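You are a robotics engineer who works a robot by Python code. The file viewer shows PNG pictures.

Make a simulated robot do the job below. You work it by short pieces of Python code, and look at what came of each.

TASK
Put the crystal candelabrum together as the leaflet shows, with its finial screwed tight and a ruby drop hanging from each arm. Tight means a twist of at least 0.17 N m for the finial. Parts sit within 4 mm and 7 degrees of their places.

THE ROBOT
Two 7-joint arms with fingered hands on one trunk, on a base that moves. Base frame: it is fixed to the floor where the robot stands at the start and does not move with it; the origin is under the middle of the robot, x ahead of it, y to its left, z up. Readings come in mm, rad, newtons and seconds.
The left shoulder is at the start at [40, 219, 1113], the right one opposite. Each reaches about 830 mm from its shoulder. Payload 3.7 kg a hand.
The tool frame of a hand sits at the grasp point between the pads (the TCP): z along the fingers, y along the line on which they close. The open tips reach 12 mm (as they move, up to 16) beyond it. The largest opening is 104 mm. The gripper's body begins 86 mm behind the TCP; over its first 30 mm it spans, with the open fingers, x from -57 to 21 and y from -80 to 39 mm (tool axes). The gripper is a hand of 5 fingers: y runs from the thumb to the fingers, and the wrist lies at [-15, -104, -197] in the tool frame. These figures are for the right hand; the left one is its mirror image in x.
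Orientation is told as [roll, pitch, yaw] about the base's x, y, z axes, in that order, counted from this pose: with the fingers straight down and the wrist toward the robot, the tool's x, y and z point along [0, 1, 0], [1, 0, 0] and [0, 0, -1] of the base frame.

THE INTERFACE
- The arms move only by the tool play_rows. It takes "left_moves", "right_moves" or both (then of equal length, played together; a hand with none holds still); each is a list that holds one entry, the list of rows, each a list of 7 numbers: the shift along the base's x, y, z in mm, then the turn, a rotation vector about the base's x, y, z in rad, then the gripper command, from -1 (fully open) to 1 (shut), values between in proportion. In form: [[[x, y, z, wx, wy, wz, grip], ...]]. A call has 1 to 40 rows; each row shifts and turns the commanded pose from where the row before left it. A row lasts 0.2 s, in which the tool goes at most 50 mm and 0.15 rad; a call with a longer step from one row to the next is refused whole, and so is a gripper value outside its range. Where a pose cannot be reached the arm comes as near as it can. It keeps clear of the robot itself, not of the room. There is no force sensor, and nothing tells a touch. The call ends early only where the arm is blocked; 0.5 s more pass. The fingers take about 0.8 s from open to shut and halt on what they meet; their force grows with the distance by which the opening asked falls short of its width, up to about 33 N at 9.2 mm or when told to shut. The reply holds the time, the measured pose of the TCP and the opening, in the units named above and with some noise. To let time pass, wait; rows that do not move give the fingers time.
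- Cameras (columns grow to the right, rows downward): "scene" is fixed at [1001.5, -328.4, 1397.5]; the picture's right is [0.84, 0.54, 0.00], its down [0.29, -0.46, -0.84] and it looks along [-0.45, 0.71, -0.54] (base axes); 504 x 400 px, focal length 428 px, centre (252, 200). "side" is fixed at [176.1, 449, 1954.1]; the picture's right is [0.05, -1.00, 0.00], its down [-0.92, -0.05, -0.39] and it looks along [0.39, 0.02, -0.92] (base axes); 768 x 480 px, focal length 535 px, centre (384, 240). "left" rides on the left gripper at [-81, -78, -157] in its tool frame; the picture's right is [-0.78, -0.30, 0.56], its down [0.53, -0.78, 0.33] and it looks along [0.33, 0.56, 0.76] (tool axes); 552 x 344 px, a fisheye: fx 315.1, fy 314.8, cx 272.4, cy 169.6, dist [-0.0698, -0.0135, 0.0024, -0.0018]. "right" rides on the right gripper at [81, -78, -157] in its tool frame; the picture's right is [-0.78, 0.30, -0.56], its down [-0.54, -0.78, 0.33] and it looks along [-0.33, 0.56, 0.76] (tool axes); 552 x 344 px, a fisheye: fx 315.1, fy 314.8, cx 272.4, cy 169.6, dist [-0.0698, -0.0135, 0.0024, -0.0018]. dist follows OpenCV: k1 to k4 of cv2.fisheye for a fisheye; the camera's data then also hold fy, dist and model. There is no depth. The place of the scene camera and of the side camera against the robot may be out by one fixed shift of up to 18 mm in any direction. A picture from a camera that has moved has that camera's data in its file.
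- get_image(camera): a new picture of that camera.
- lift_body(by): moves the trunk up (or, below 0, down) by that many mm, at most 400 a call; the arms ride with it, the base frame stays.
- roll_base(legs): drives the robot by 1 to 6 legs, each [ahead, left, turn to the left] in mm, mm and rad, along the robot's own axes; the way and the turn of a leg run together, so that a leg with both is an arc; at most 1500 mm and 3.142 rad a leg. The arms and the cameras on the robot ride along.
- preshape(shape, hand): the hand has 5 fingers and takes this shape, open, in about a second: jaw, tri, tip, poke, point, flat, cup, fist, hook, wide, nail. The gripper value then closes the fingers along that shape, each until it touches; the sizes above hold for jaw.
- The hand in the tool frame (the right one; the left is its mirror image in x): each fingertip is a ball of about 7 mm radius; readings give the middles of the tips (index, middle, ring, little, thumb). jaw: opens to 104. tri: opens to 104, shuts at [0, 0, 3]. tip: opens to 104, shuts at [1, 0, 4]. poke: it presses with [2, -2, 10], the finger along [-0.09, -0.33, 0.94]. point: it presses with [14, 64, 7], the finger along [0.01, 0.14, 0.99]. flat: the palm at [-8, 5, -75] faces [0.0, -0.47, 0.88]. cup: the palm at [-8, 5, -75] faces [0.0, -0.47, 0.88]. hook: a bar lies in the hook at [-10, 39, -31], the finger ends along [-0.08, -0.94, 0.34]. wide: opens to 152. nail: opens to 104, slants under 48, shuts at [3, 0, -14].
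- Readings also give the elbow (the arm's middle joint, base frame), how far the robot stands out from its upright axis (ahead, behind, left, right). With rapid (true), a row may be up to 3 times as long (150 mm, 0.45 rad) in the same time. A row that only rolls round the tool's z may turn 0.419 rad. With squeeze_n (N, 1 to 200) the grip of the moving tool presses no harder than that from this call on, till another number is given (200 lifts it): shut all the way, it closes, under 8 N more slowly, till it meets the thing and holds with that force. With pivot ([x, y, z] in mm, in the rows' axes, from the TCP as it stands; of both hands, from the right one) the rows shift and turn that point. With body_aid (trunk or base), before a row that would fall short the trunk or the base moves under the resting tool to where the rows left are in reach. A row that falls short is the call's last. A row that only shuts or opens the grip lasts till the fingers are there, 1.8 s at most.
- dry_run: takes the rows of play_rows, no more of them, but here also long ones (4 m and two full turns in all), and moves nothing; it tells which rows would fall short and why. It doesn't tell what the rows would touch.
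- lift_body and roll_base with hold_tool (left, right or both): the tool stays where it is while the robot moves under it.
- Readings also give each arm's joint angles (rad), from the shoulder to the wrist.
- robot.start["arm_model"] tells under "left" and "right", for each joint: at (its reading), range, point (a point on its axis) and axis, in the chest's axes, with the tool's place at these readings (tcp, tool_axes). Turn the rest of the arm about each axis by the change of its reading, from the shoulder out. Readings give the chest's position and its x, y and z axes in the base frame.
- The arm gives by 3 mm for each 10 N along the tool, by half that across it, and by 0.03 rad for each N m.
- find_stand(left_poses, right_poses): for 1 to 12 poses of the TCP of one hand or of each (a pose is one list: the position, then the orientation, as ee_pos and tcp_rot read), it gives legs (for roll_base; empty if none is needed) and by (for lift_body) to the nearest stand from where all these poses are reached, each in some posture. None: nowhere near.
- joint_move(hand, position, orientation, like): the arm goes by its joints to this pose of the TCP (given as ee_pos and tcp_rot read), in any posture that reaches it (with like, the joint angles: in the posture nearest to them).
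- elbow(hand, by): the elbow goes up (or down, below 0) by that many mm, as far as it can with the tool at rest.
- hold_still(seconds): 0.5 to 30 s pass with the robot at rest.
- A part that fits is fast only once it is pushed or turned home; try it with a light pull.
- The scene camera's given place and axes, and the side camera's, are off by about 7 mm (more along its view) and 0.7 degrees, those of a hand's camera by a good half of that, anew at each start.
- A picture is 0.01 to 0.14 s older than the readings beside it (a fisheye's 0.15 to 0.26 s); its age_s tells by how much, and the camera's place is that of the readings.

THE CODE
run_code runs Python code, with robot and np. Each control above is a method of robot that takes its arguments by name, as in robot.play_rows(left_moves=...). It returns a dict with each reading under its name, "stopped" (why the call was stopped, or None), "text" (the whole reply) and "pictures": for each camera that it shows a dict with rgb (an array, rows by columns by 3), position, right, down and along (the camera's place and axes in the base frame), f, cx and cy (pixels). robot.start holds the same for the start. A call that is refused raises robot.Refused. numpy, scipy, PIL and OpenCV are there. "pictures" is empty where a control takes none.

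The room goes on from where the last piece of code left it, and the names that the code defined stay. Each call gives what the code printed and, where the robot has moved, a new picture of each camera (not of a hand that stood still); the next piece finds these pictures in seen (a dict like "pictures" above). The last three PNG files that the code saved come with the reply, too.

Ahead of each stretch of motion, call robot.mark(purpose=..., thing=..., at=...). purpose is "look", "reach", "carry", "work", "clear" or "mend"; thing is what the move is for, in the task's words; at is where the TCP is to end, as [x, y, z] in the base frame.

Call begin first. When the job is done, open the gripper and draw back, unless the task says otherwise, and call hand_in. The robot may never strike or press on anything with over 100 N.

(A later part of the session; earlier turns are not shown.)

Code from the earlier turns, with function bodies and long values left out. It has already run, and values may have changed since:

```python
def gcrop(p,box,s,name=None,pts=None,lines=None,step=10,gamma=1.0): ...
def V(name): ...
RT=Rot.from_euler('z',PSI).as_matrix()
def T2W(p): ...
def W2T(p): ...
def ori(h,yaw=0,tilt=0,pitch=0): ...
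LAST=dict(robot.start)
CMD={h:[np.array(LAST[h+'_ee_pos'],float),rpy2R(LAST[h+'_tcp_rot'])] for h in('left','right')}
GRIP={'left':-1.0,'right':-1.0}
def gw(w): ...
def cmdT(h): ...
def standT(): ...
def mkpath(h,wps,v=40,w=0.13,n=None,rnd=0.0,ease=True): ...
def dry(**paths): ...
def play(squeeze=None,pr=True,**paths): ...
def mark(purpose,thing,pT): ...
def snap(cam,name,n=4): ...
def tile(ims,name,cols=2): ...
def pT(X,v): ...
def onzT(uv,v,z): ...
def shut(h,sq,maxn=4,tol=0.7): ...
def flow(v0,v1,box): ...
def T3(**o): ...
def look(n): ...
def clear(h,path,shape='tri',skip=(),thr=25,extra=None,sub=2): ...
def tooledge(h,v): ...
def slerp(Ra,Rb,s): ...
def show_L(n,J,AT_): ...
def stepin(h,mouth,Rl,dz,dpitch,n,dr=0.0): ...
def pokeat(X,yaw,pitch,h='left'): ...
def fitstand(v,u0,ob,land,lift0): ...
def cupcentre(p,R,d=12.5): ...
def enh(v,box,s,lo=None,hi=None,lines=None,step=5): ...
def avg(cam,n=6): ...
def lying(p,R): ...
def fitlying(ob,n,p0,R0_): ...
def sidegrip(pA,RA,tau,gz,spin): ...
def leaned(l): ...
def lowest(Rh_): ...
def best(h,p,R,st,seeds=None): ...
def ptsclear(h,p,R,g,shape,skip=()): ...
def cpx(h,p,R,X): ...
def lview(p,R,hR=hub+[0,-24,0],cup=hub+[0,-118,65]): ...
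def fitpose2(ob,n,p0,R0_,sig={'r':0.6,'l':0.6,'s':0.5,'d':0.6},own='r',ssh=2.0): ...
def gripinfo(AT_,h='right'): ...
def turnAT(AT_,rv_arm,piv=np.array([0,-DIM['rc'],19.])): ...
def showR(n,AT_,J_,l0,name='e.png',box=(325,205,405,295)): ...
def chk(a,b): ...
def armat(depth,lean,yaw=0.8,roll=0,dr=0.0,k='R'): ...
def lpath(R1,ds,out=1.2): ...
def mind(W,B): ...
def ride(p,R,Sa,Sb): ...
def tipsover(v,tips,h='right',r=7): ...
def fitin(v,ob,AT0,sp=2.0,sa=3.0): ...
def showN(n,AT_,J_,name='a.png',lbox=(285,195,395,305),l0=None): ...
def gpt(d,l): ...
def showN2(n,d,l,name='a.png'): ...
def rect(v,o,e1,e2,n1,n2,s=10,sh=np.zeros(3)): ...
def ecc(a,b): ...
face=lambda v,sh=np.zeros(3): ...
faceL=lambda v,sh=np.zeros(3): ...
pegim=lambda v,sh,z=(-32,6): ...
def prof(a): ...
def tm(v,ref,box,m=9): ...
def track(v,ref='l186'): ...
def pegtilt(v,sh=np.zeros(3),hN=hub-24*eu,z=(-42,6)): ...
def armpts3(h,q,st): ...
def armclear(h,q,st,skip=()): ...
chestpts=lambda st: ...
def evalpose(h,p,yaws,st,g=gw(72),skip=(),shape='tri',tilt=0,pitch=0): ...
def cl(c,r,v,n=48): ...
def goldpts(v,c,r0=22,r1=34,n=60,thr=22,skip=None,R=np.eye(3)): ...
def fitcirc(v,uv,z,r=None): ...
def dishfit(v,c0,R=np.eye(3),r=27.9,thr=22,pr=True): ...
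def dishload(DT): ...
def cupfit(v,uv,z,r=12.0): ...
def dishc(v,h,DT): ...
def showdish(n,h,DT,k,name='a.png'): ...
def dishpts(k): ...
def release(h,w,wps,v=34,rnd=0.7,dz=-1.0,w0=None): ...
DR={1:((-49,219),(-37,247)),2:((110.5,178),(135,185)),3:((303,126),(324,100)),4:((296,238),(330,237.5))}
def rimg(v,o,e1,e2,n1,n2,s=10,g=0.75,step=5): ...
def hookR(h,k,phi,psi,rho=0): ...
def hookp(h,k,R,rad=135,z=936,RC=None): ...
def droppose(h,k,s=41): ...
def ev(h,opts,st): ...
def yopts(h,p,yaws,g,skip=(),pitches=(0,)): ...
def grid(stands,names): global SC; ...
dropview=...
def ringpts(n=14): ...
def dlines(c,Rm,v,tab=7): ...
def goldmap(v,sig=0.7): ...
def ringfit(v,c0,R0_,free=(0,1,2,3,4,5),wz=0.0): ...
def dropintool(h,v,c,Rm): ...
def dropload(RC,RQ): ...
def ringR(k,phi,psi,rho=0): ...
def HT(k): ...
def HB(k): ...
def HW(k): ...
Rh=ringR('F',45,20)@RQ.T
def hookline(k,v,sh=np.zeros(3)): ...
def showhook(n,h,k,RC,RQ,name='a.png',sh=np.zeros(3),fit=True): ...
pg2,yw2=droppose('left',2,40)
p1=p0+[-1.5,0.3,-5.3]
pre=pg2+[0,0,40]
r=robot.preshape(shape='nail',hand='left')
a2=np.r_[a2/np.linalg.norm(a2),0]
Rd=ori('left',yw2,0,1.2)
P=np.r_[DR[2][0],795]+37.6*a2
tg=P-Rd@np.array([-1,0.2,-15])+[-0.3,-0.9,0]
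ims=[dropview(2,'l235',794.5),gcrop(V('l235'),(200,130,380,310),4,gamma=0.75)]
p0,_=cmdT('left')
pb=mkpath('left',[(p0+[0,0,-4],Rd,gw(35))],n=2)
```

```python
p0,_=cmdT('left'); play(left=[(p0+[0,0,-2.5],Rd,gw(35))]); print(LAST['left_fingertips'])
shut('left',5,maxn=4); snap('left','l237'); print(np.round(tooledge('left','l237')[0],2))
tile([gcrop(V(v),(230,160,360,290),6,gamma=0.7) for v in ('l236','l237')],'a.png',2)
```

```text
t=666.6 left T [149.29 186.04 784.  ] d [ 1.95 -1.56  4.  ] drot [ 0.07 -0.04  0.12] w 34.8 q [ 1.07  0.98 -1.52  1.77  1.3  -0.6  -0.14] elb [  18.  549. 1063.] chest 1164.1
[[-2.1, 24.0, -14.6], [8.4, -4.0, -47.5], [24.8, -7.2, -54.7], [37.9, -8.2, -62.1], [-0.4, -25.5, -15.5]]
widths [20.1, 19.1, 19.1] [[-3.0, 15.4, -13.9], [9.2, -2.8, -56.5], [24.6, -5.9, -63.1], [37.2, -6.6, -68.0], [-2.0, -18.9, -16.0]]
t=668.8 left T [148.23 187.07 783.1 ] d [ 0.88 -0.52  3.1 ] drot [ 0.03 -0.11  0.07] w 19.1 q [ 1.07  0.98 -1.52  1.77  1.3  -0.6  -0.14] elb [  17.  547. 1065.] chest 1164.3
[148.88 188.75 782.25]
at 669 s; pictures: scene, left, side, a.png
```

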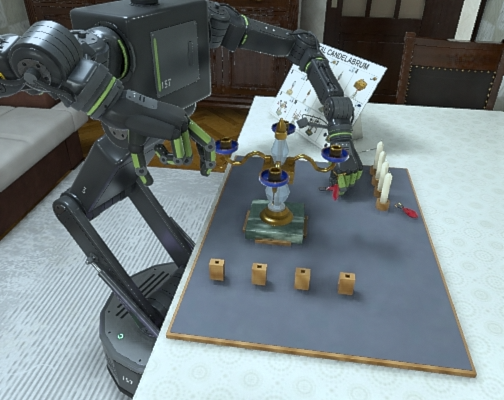

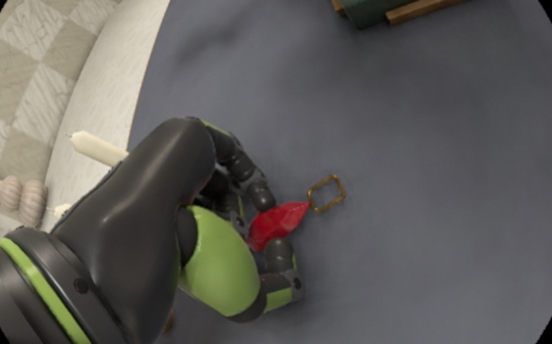

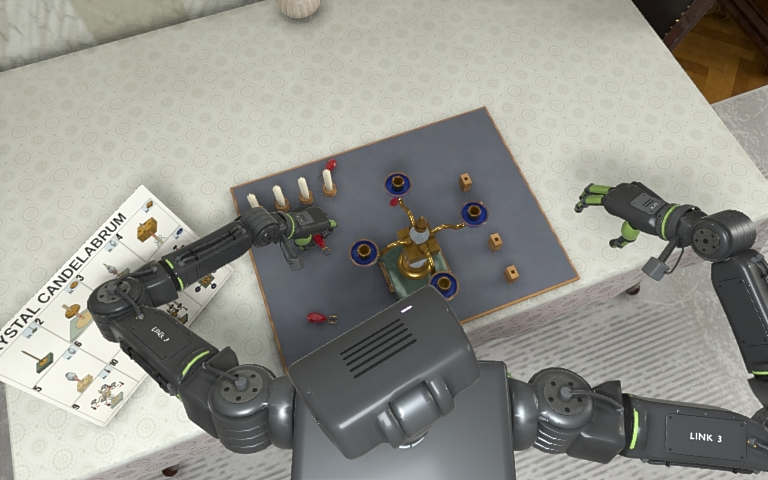

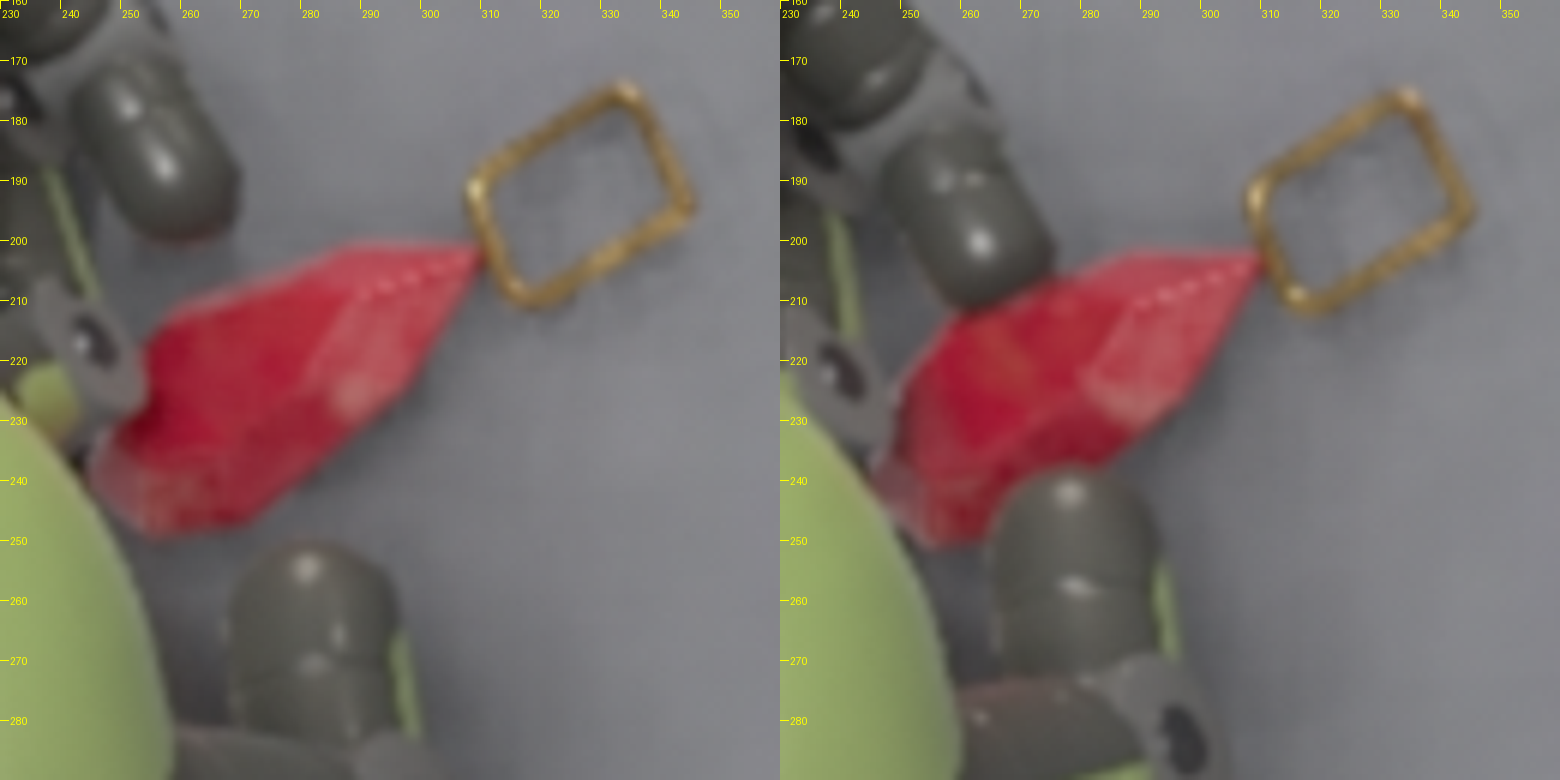

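```python
mark('carry','second ruby drop',(25,165,915))
p0,_=cmdT('left'); pb=mkpath('left',[(p0+[0,0,24],Rd,1)],v=8); play(left=pb+[pb[-1]]); look(238); print(LAST['left_fingertips'])
Rm0=np.c_[a2,np.cross([0,0,1],a2),[0,0,1]]
for v in ('l237','l238'):
    tp,tR=tooledge('left',v); c,Rm,sc,rv=ringfit(v,onzT((327,194),v,tp[2]+12),Rm0); print(v,np.round(tR.T@(c-tp),1),round(sc,1),np.round(rv,1))
ims=[gcrop(V('l237'),(230,160,360,290),6,gamma=0.7),gcrop(V('l238'),(230,160,360,290),6,gamma=0.7,lines=dlines(c,Rm,'l238')[:2])]
for w_ in ('s238','d238'):
    q=np.array(pT(pg2+[-10,0,15],w_)); ims.append(gcrop(V(w_),(int(q[0])-30,int(q[1])-25,int(q[0])+30,int(q[1])+25),12,gamma=0.7))
tile(ims,'a.png',2)
```

```text
t=670.1 left T [148.24 186.85 804.7 ] d [ 0.89 -0.74  0.7 ] drot [0.05 0.01 0.07] w 17.3 q [ 1.1   1.01 -1.5   1.82  1.32 -0.65 -0.12] elb [  17.  553. 1074.] chest 1164.1
[[-3.9, 14.0, -13.5], [9.1, -3.5, -53.8], [24.9, -5.4, -62.2], [35.7, -7.5, -68.0], [-2.1, -18.3, -15.2]]
l237 [-38.7  -0.4 -12. ] 46.7 [ 0.8  0.4 -0.7]
l238 [-37.7  -1.8  -5.5] 59.2 [-9.4 -5.1 -2.7]
at 670 s; pictures: scene, left, side, a.png
```

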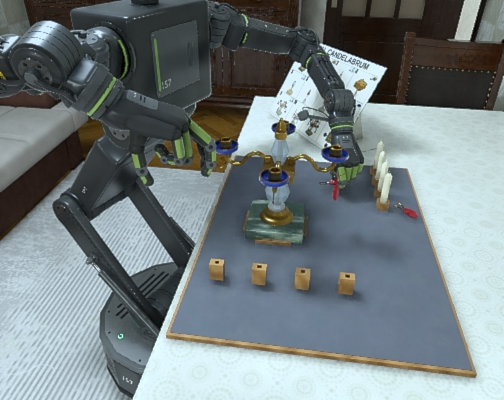

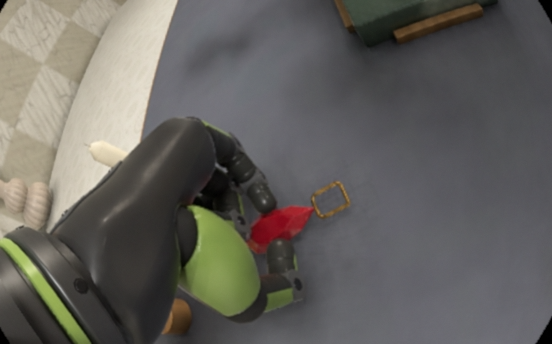

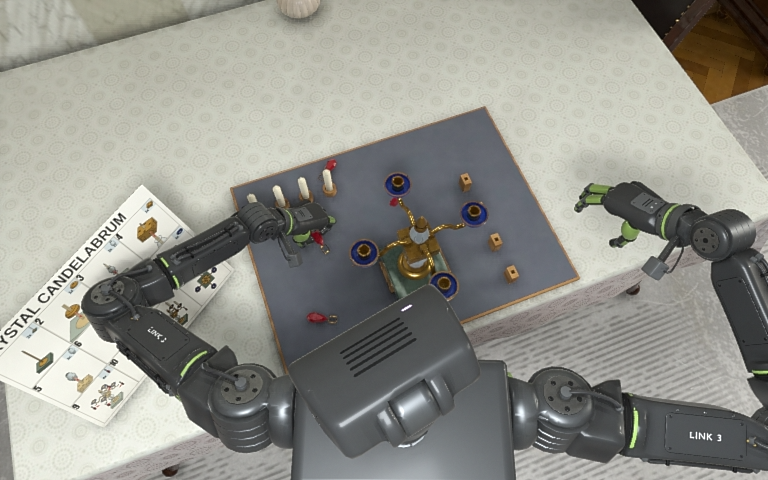

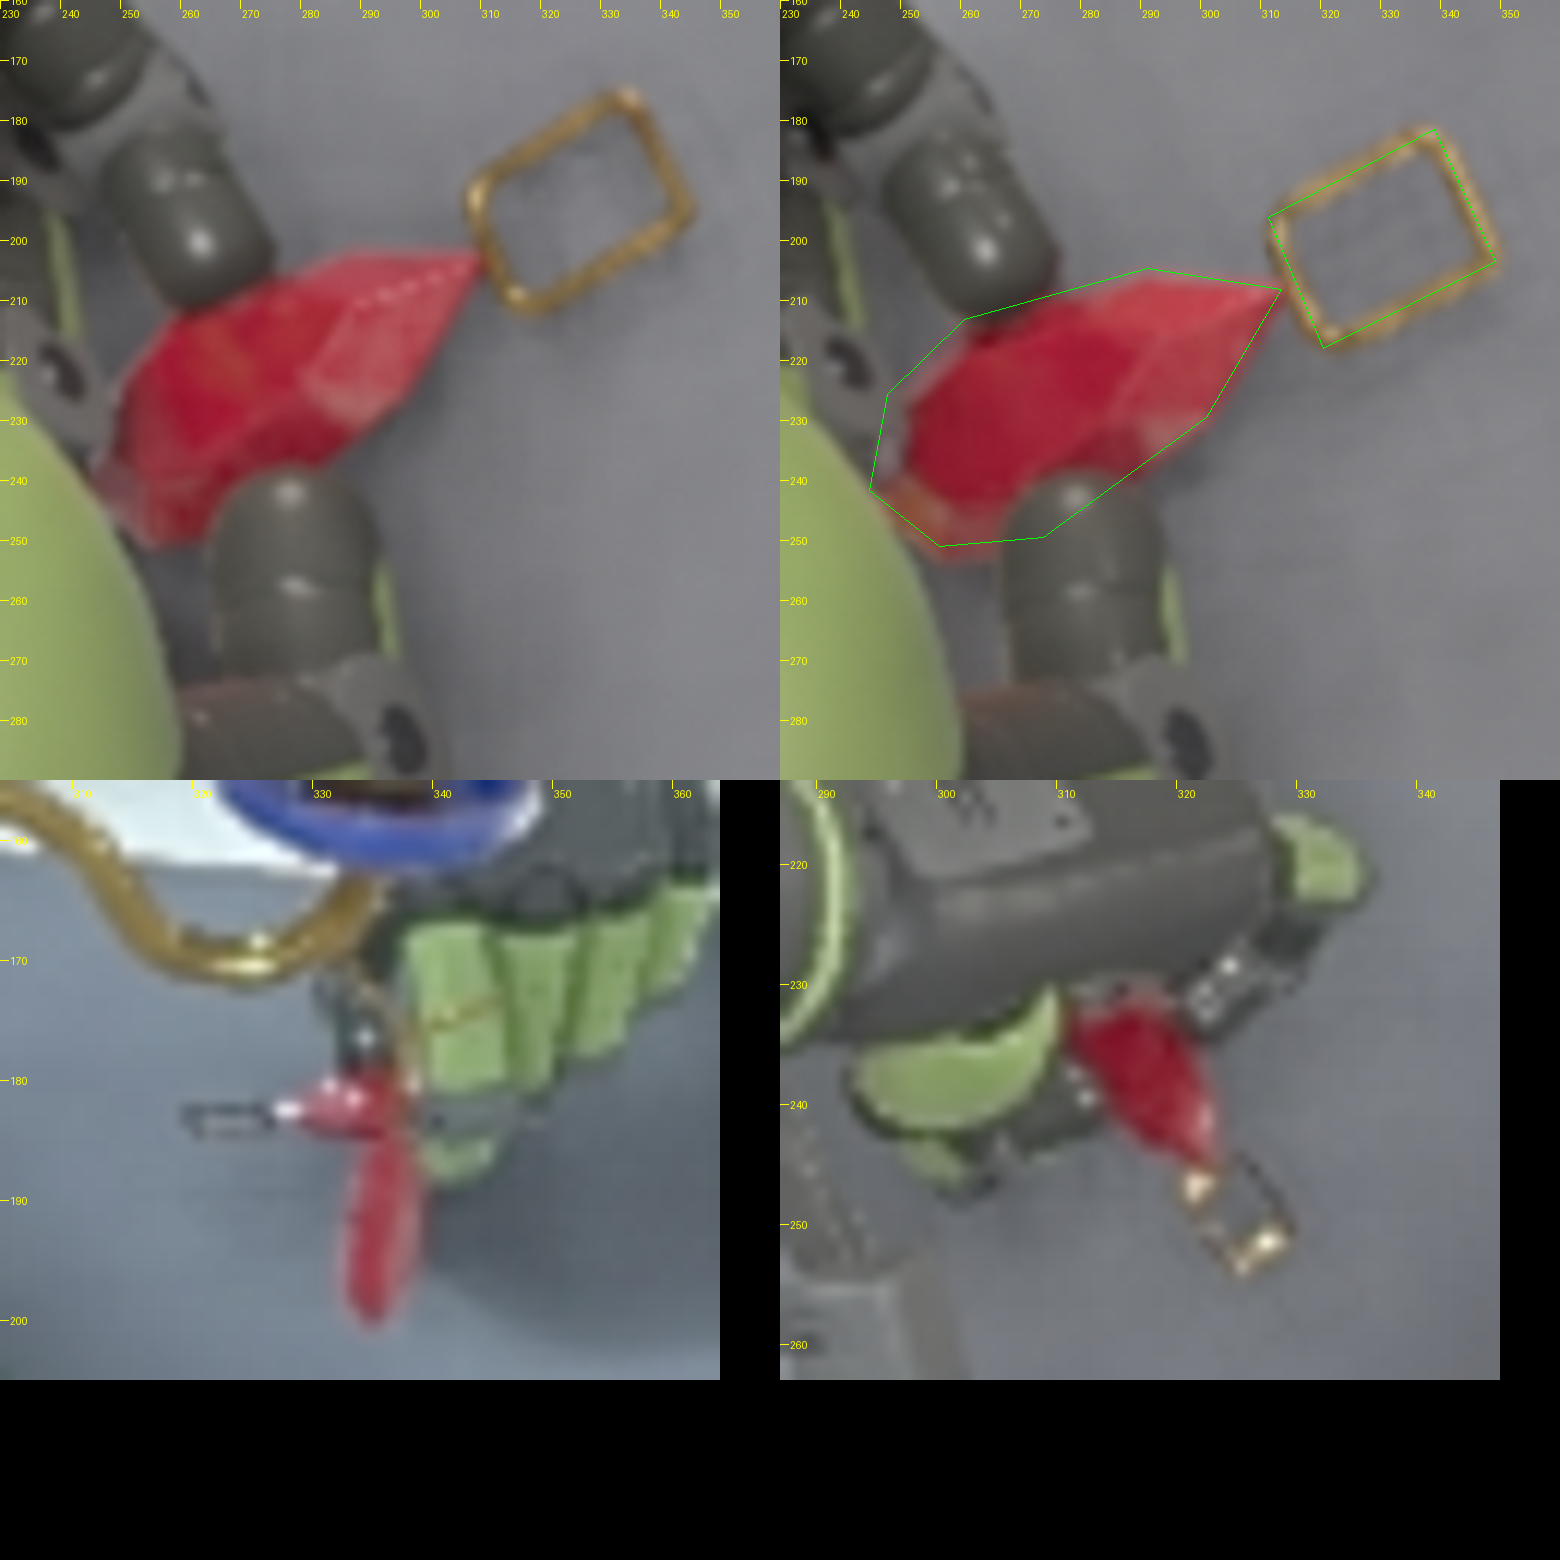

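```python
r=robot.hold_still(seconds=0.8); LAST.update(r); print(LAST['left_grip_width'],LAST['left_fingertips']); snap('left','l239')
print(flow('l238','l239',(300,170,360,230)),flow('l238','l239',(250,200,315,240)))
q=pT(c,'l238'); X=T3(l238=q,s238=(322.8,183.3)); X2=T3(l238=q,s238=(322.8,183.3),d238=(325.3,249.3)); tp,tR=tooledge('left','l238'); print(X,X2,np.round(tR.T@(X[0]-tp),1),np.round(tR.T@(X2[0]-tp),1))
RC,RQ=dropintool('left','l238',c,Rm)
Rh=ringR('L',32,-28,-22)@RQ.T; app=HT('L')+20*HW('L')-Rh@RC; print(np.round(app,1))
p0,_=cmdT('left')
wps=[(p0+[-8,4,60],None,1),((90,215,915),slerp(Rd,Rh,0.55),1),(app+[10,24,6],Rh,1),(app,Rh,1)]
pb=mkpath('left',wps,v=22,w=0.11,rnd=1.0); clear('left',pb,extra=dropload(RC,RQ),thr=45); t_=dry(left=pb+[(app-30*HW('L')-[0,0,6],Rh,1)]); print(t_)
q=LAST['left_joint angles']
for i in list(range(0,len(pb),3))+[len(pb)-1]:
    sc,q=best('left',pb[i][0],pb[i][1],standT(),seeds=[q])[0]; print(i,sc,q,armclear('left',q,standT()))
```

```text
17.3 [[-3.9, 14.0, -13.5], [9.1, -3.5, -53.8], [24.9, -5.4, -62.2], [35.7, -7.5, -68.0], [-2.1, -18.3, -15.2]]
(array([0.05, 0.17], dtype=float32), 0.937) (array([0.04, 0.15], dtype=float32), 0.986)
(array([110.8, 181.7, 810.7]), [[2.0, -0.6], [0.4, -0.1]]) (array([110.5, 181.4, 810.6]), [[2.4, -1.2], [0.3, -0.0], [-0.2, -0.2]]) [-39.4  -3.2  -7.7] [-39.8  -3.   -7.6]
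[ 18.1 166.3 919.4]
left 17 rows; close: {'mat': (6.7, 'middle', 1), 'candle2': (44.0, 'folded', 1), 'armL': (11.3, 'load', 17), 'dishL': (21.2, 'load', 17)}
every row is in reach
left fingertips at the last pose, as now bent (base frame): [[593.0, 549.0, 910.0], [590.0, 593.0, 916.0], [596.0, 607.0, 906.0], [599.0, 617.0, 899.0], [564.0, 561.0, 903.0]]
0 0.66 [ 0.91  1.01 -1.24  1.85  1.28 -0.78 -0.16] ((86, 'leaflet'), [4.0, 557.0, 1050.0])
3 0.57 [ 0.88  1.06 -1.07  1.94  1.36 -0.9  -0.13] ((89, 'leaflet'), [-4.0, 571.0, 1057.0])
6 0.55 [ 0.73  1.14 -0.88  1.96  1.64 -0.87 -0.17] ((94, 'leaflet'), [-28.0, 595.0, 1057.0])
9 0.54 [ 0.45  1.19 -0.6   1.98  1.92 -0.83 -0.21] ((101, 'leaflet'), [-59.0, 616.0, 1049.0])
12 0.48 [ 0.08  1.07 -0.27  2.03  2.   -0.83 -0.14] ((99, 'leaflet'), [-100.0, 616.0, 1003.0])
15 0.42 [-0.06  0.86 -0.15  2.09  1.87 -0.86  0.  ] ((114, 'leaflet'), [-136.0, 591.0, 948.0])
16 0.42 [-0.07  0.78 -0.1   2.09  1.8  -0.93  0.04] ((115, 'leaflet'), [-146.0, 576.0, 930.0])
at 671 s; pictures: scene, side
```

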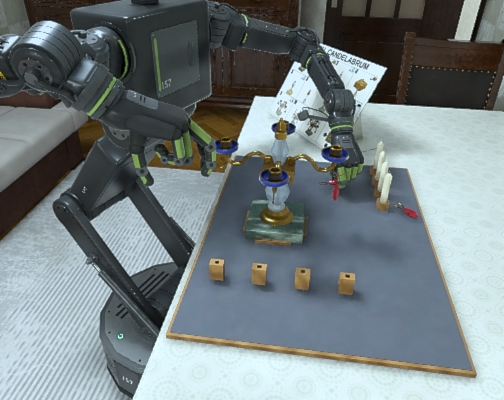

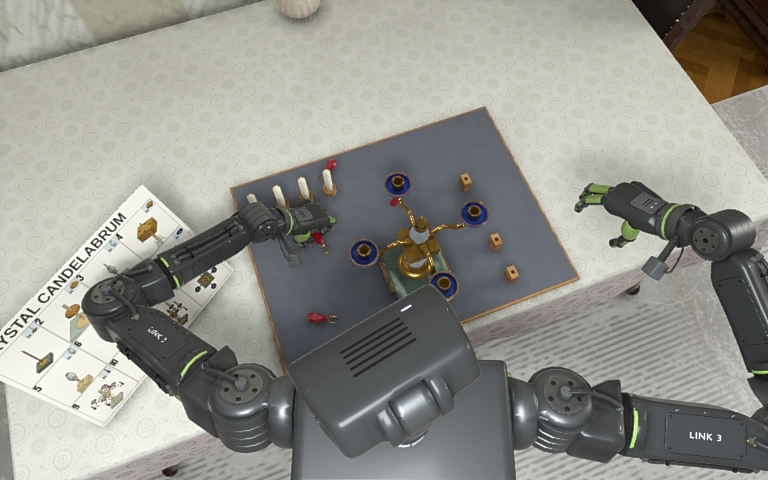

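```python
CAMT={'left':np.array([-81,-78,-157.]),'right':np.array([81,-78,-157.])}
RC=RC+(RC-CAMT['left'])/np.linalg.norm(RC-CAMT['left'])*-1.5
play(left=pb+[pb[-1]]); look(240); c,Rm=showhook(240,'left','L',RC,RQ)
```

```text
t=674.8 left T [ 19.63 166.11 917.9 ] d [ 1.48 -0.16 -1.51] drot [-0.02  0.04 -0.15] w 15.7 q [ 0.55  1.26 -1.07  2.07  2.62 -0.41 -0.58] elb [ -58.  627. 1064.] chest 1165.1
ring px [330. 200.] fit [331.7 204.5] score 63.1 rot [0.  0.  2.8]
tip in ring frame [  2.4  -7.5 -19.8] wire dir [-0.18  0.36  0.91] w 15.7
at 675 s; pictures: scene, left, side, a.png
```

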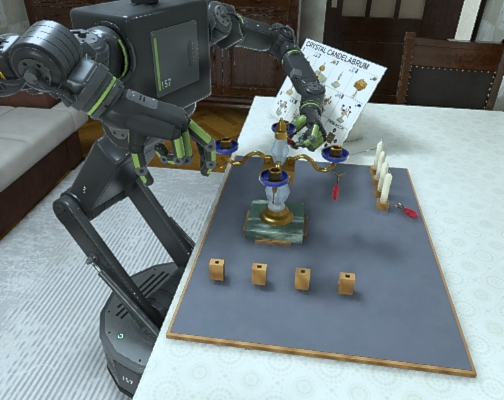

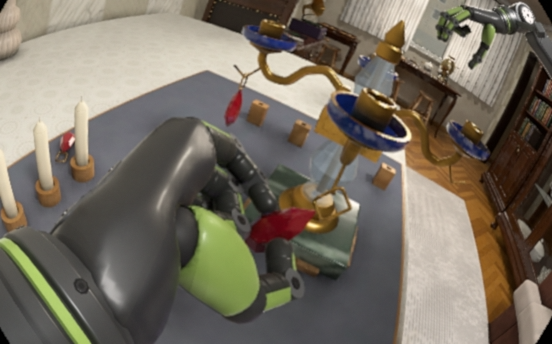

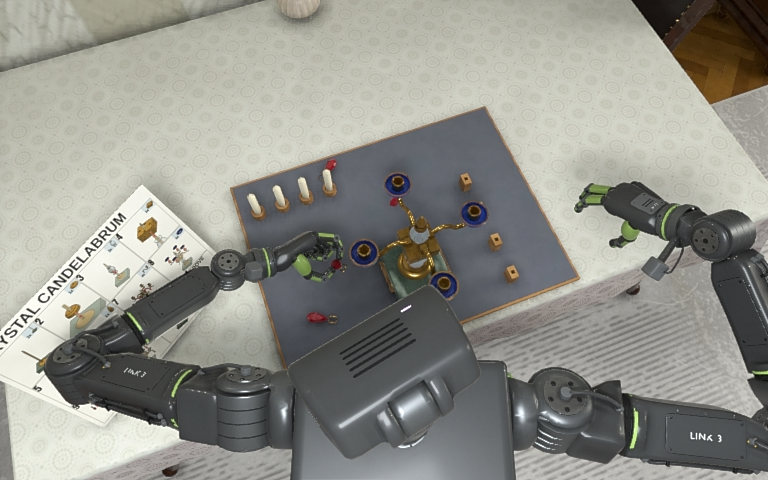

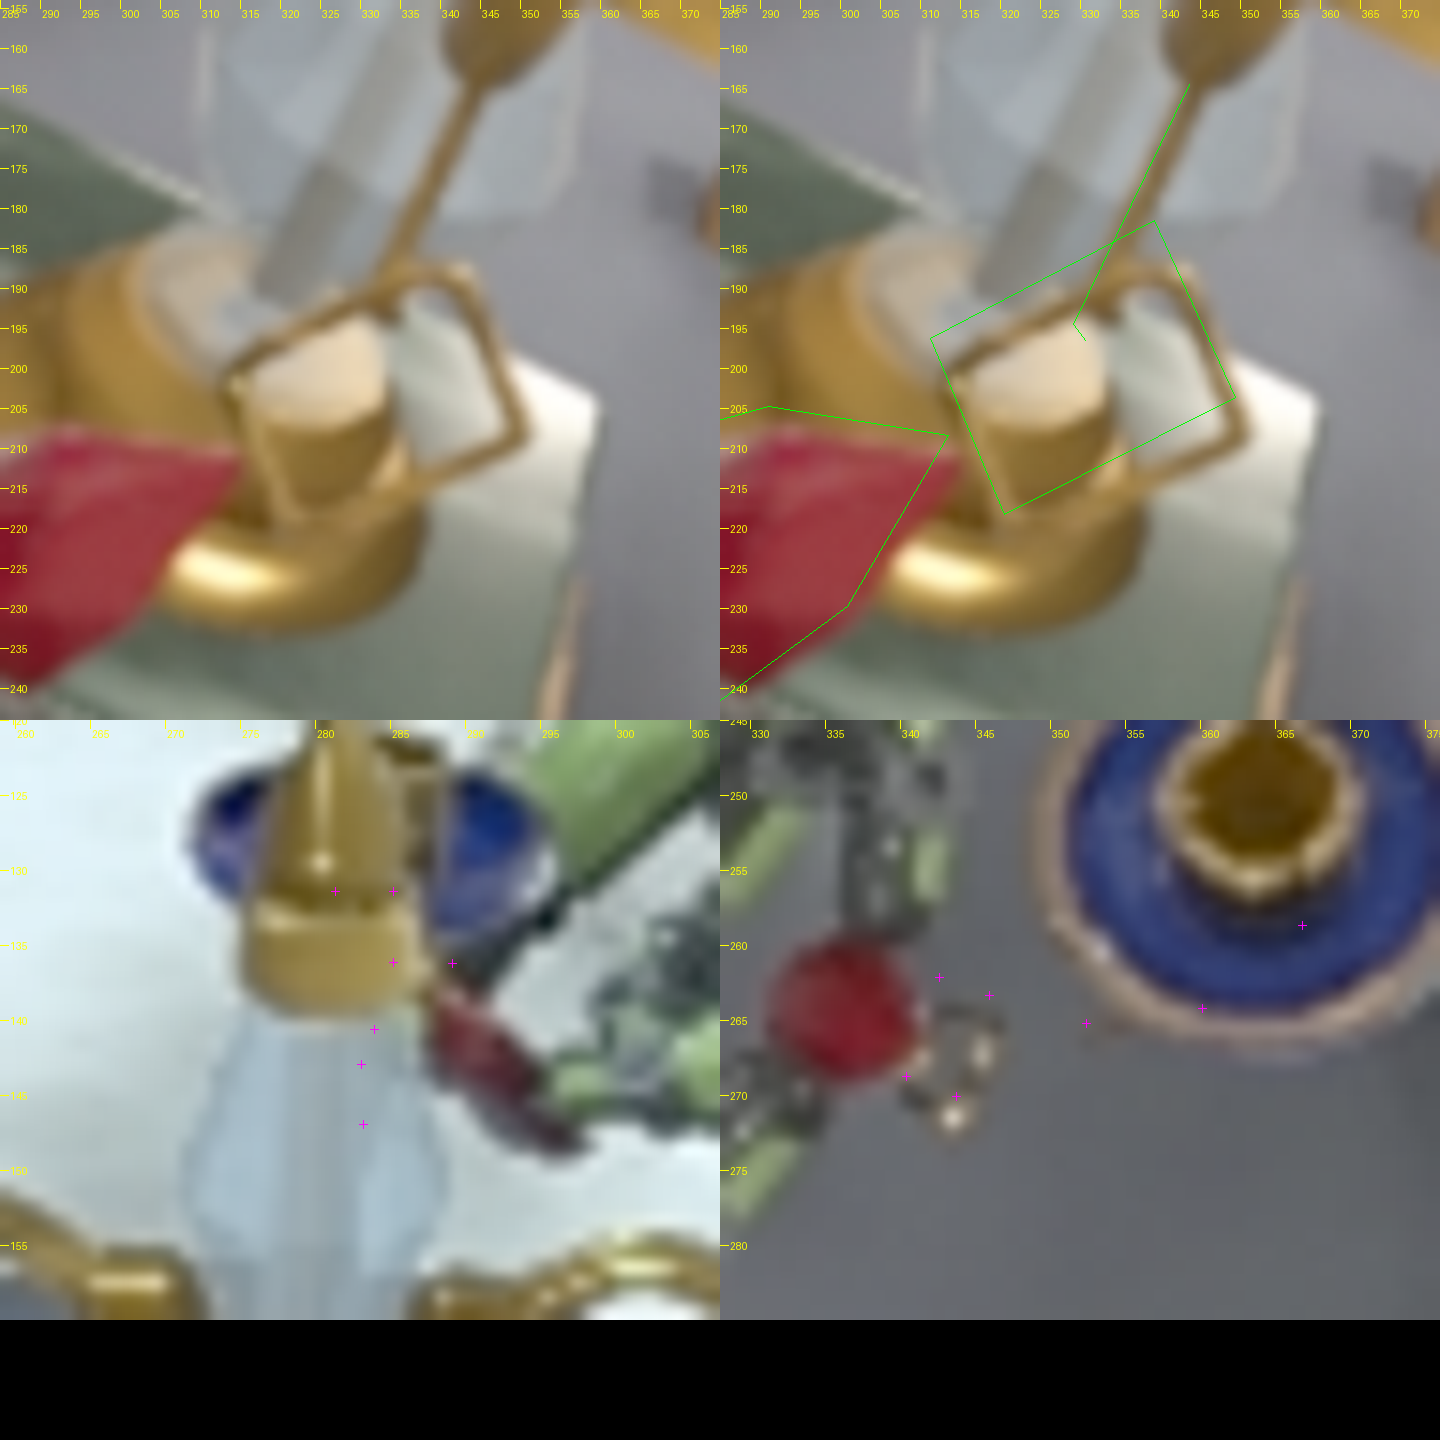

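```python
def onray(uv,v,X):
    C=W2T(V(v)['position']); D=np.array(onzT(uv,v,C[2]-100))-C; D/=np.linalg.norm(D); return C+D*((np.array(X)-C)@D)
rg=T3(l240=(331.7,204.5),d240=(343.3,267.6)); tip=T3(l240=(333,192.5),d240=(352.6,265.9)); print(rg,tip,c,HT('L'))
c=onray((331.7,204.5),'l240',rg[0]); tp_=onray((333,192.5),'l240',tip[0]); RC,_=dropintool('left','l240',c,Rm); SH=tp_-HT('L'); print(RC,SH)
mv=tp_+8*HW('L')-c; print(mv)
p0,_=cmdT('left'); pb=mkpath('left',[(p0+mv,Rh,1)],n=4); play(left=pb+[pb[-1]]); look(241); c,Rm=showhook(241,'left','L',RC,RQ,sh=SH)
```

```text
(array([  0.6, 164.9, 951.5]), [[0.2, 0.3], [0.0, -0.1]]) (array([  0.5, 145.5, 946.1]), [[1.2, 1.7], [-0.0, -0.6]]) [  2.83 164.26 953.34] [  1.7 145.5 943.4]
[-37.37  -4.61  -5.19] [-0.07 -0.38  3.14]
[  0.84 -12.85  -0.92]
t=675.8 left T [ 19.15 154.01 918.9 ] d [0.16 0.6  0.42] drot [-0.02  0.04 -0.15] w 15.7 q [ 0.57  1.22 -1.07  2.06  2.52 -0.39 -0.49] elb [ -56.  618. 1053.] chest 1164.6
ring px [331.7 204.5] fit [331.9 204.3] score 58.2 rot [ 0.   0.  -1.7]
tip in ring frame [ 1.  -3.2 -7.2] wire dir [-0.18  0.36  0.91] w 15.7
at 676 s; pictures: scene, left, side, a.png
```

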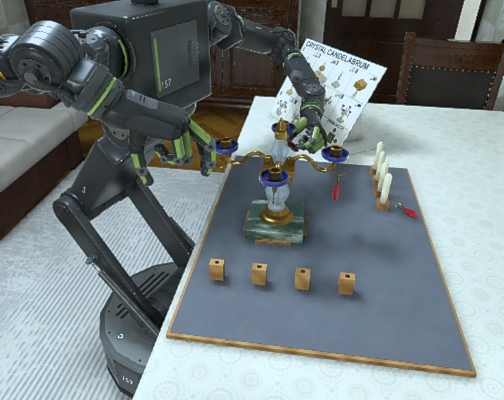

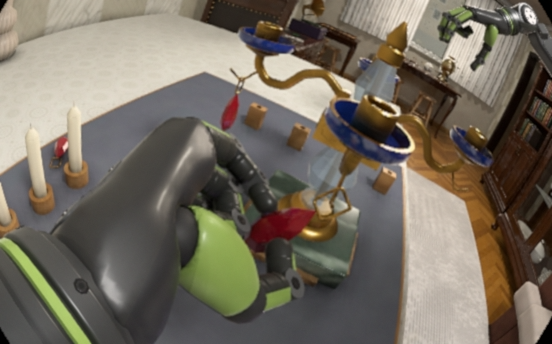

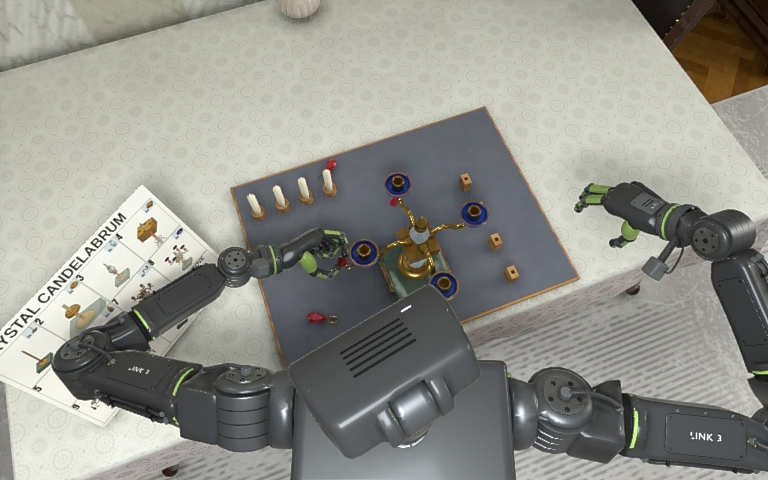

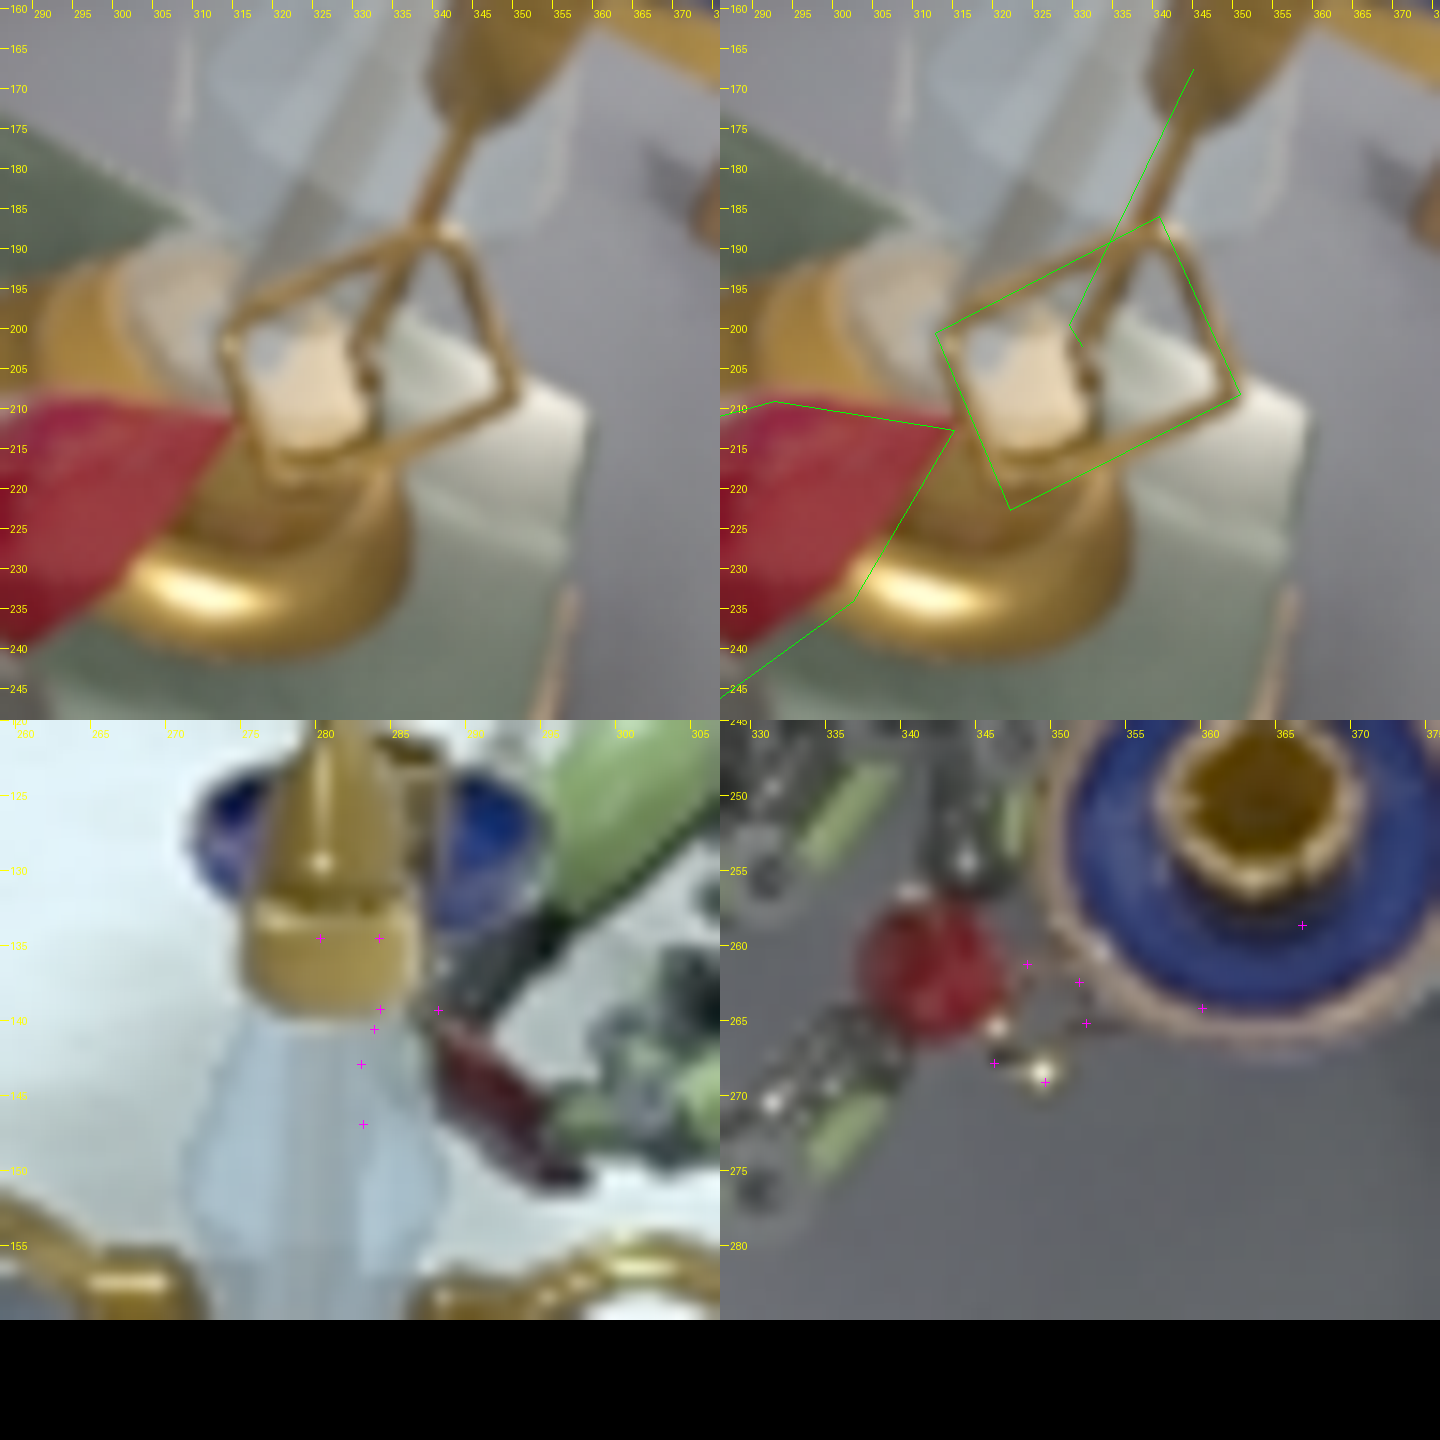

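```python
mark('work','second ruby drop',cmdT('left')[0]-20*HW('L'))
p0,_=cmdT('left'); pb=mkpath('left',[(p0-17*HW('L')+[-0.2,0,-0.8],Rh,1)],n=5); play(left=pb+[pb[-1]]); look(242); c,Rm=showhook(242,'left','L',RC,RQ,sh=SH+[-0.8,0,-1.5])
```

```text
t=677.3 left T [ 18.79 140.97 909.7 ] d [0.01 2.19 0.68] drot [-0.02  0.04 -0.15] w 14.1 q [ 0.59  1.17 -1.11  2.05  2.48 -0.36 -0.46] elb [ -46.  609. 1044.] chest 1164.6
ring px [331.7 204.5] fit [330.5 204.3] score 46.3 rot [0.  0.  2.3]
tip in ring frame [-0.6  3.8  8.7] wire dir [-0.18  0.36  0.91] w 14.1
at 677 s; pictures: scene, left, side, a.png
```

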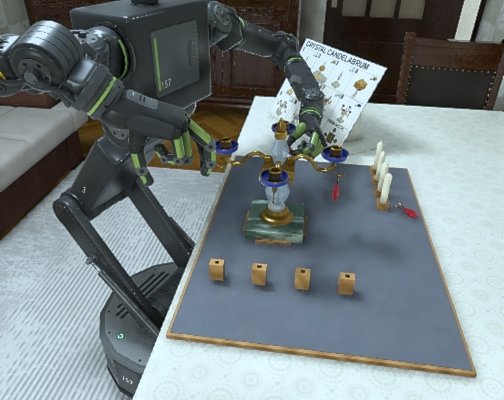

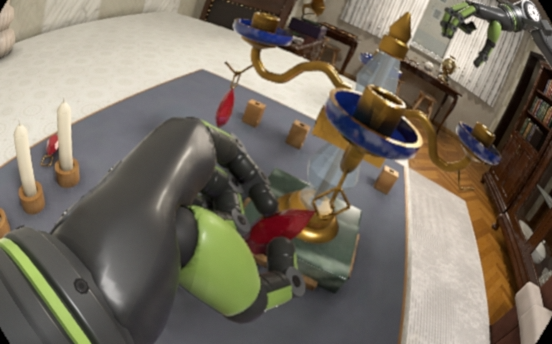

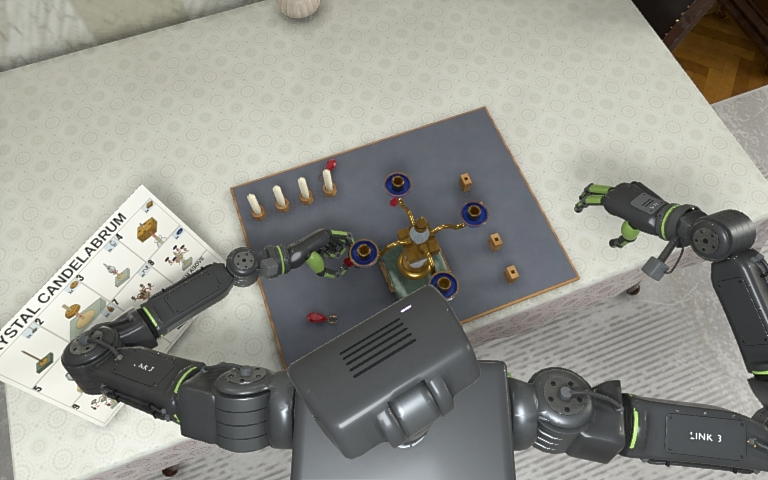

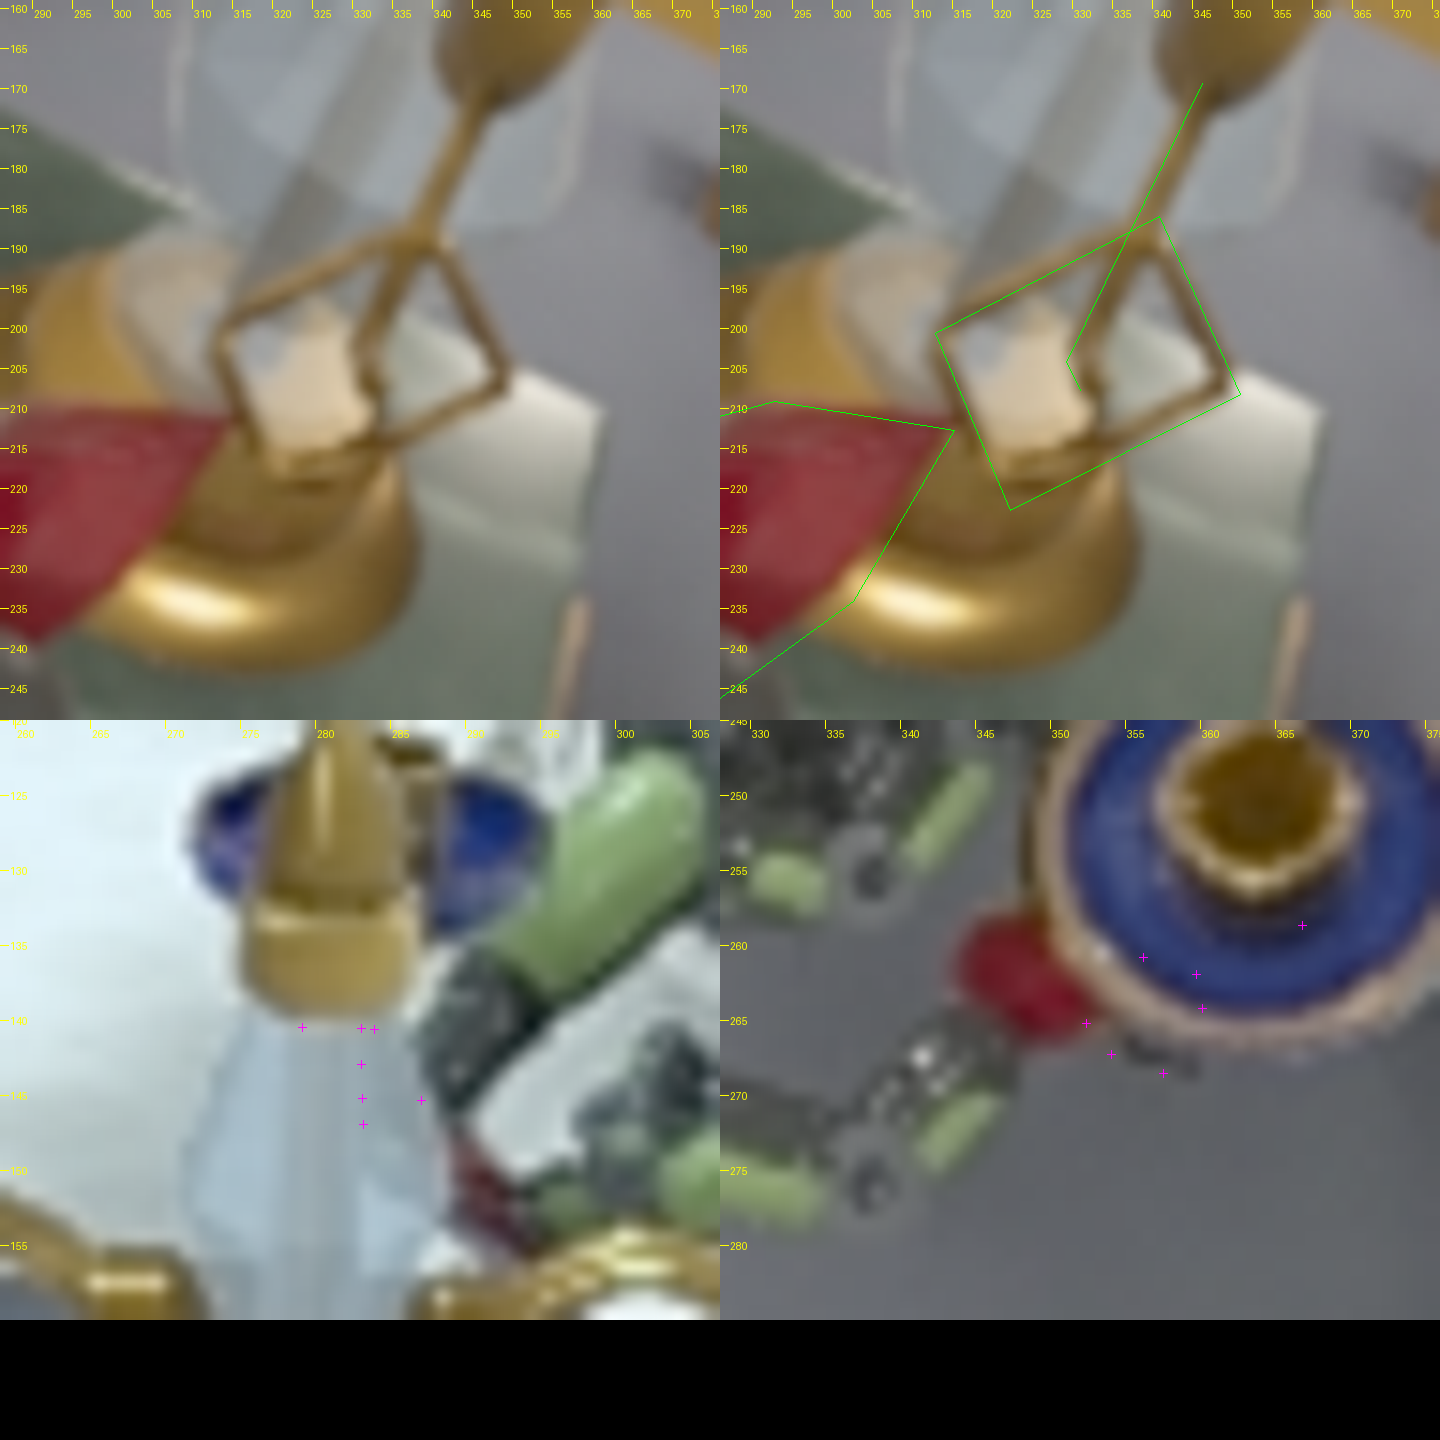

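```python
p0,_=cmdT('left'); p1=p0+3.5*Rm[:,0]-2.5*HW('L'); print(np.round(p1-p0,1))
pa=mkpath('left',[(p1,Rh,1)],n=2)
g=gw(42); GRIP_=GRIP['left']; 
back=p1-55*Rh[:,2]; pk=np.array([0,270,950.]); Rk=slerp(Rh,ori('left',-45),0.5)
sv=(CMD['left'][0].copy(),CMD['left'][1].copy()); CMD['left']=[T2W(p1),RT@Rh]; GRIP['left']=g
pb=mkpath('left',[(back,None,None),(pk,Rk,None)],v=32,rnd=0.8); clear('left',pb,thr=45)
CMD['left']=list(sv); GRIP['left']=GRIP_
t_=dry(left=pa+pb); print(t_[:200])
play(left=pa); mark('clear','second ruby drop',pk); play(left=[(p1,Rh,g)]+pb); look(243)
ims=[]
for w_ in ('s243','d243','l243'):
    q=np.array(pT(HB('L')-[0,0,25],w_)); s_=30 if w_[0]!='l' else 70; ims.append(gcrop(V(w_),(int(q[0])-s_,int(q[1])-s_,int(q[0])+s_,int(q[1])+s_),300/s_,gamma=0.7))
tile(ims,'a.png',3)
```

```text
[ 2.  -1.3 -4. ]
left 8 rows; close: {'armL': (30.6, 'index', 1)}
every row is in reach
left fingertips at the last pose, as now bent (base frame): [[521.0, 652.0, 964.0], [514.0, 688.0, 991.0], [519.0, 705.0, 989.0], [522.0, 717.0, 988.0], [493.0, 665.0, 961.0]]
t=678.0 left T [ 21.79 135.75 905.3 ] d [ 1.04 -1.78  0.31] drot [-0.1   0.12 -0.17] w 14.1 q [ 0.59  1.15 -1.11  2.03  2.47 -0.37 -0.46] elb [ -46.  607. 1040.] chest 1164.6
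t=681.8 left T [  2.2  269.77 948.9 ] d [ 2.2  -0.23 -1.1 ] drot [-0.34  0.13 -0.06] w 42.0 q [ 0.69  1.75 -1.05  2.44  1.85 -0.4   0.12] elb [-133.  675. 1194.] chest 1164.6
at 682 s; pictures: scene, left, side, a.png
```

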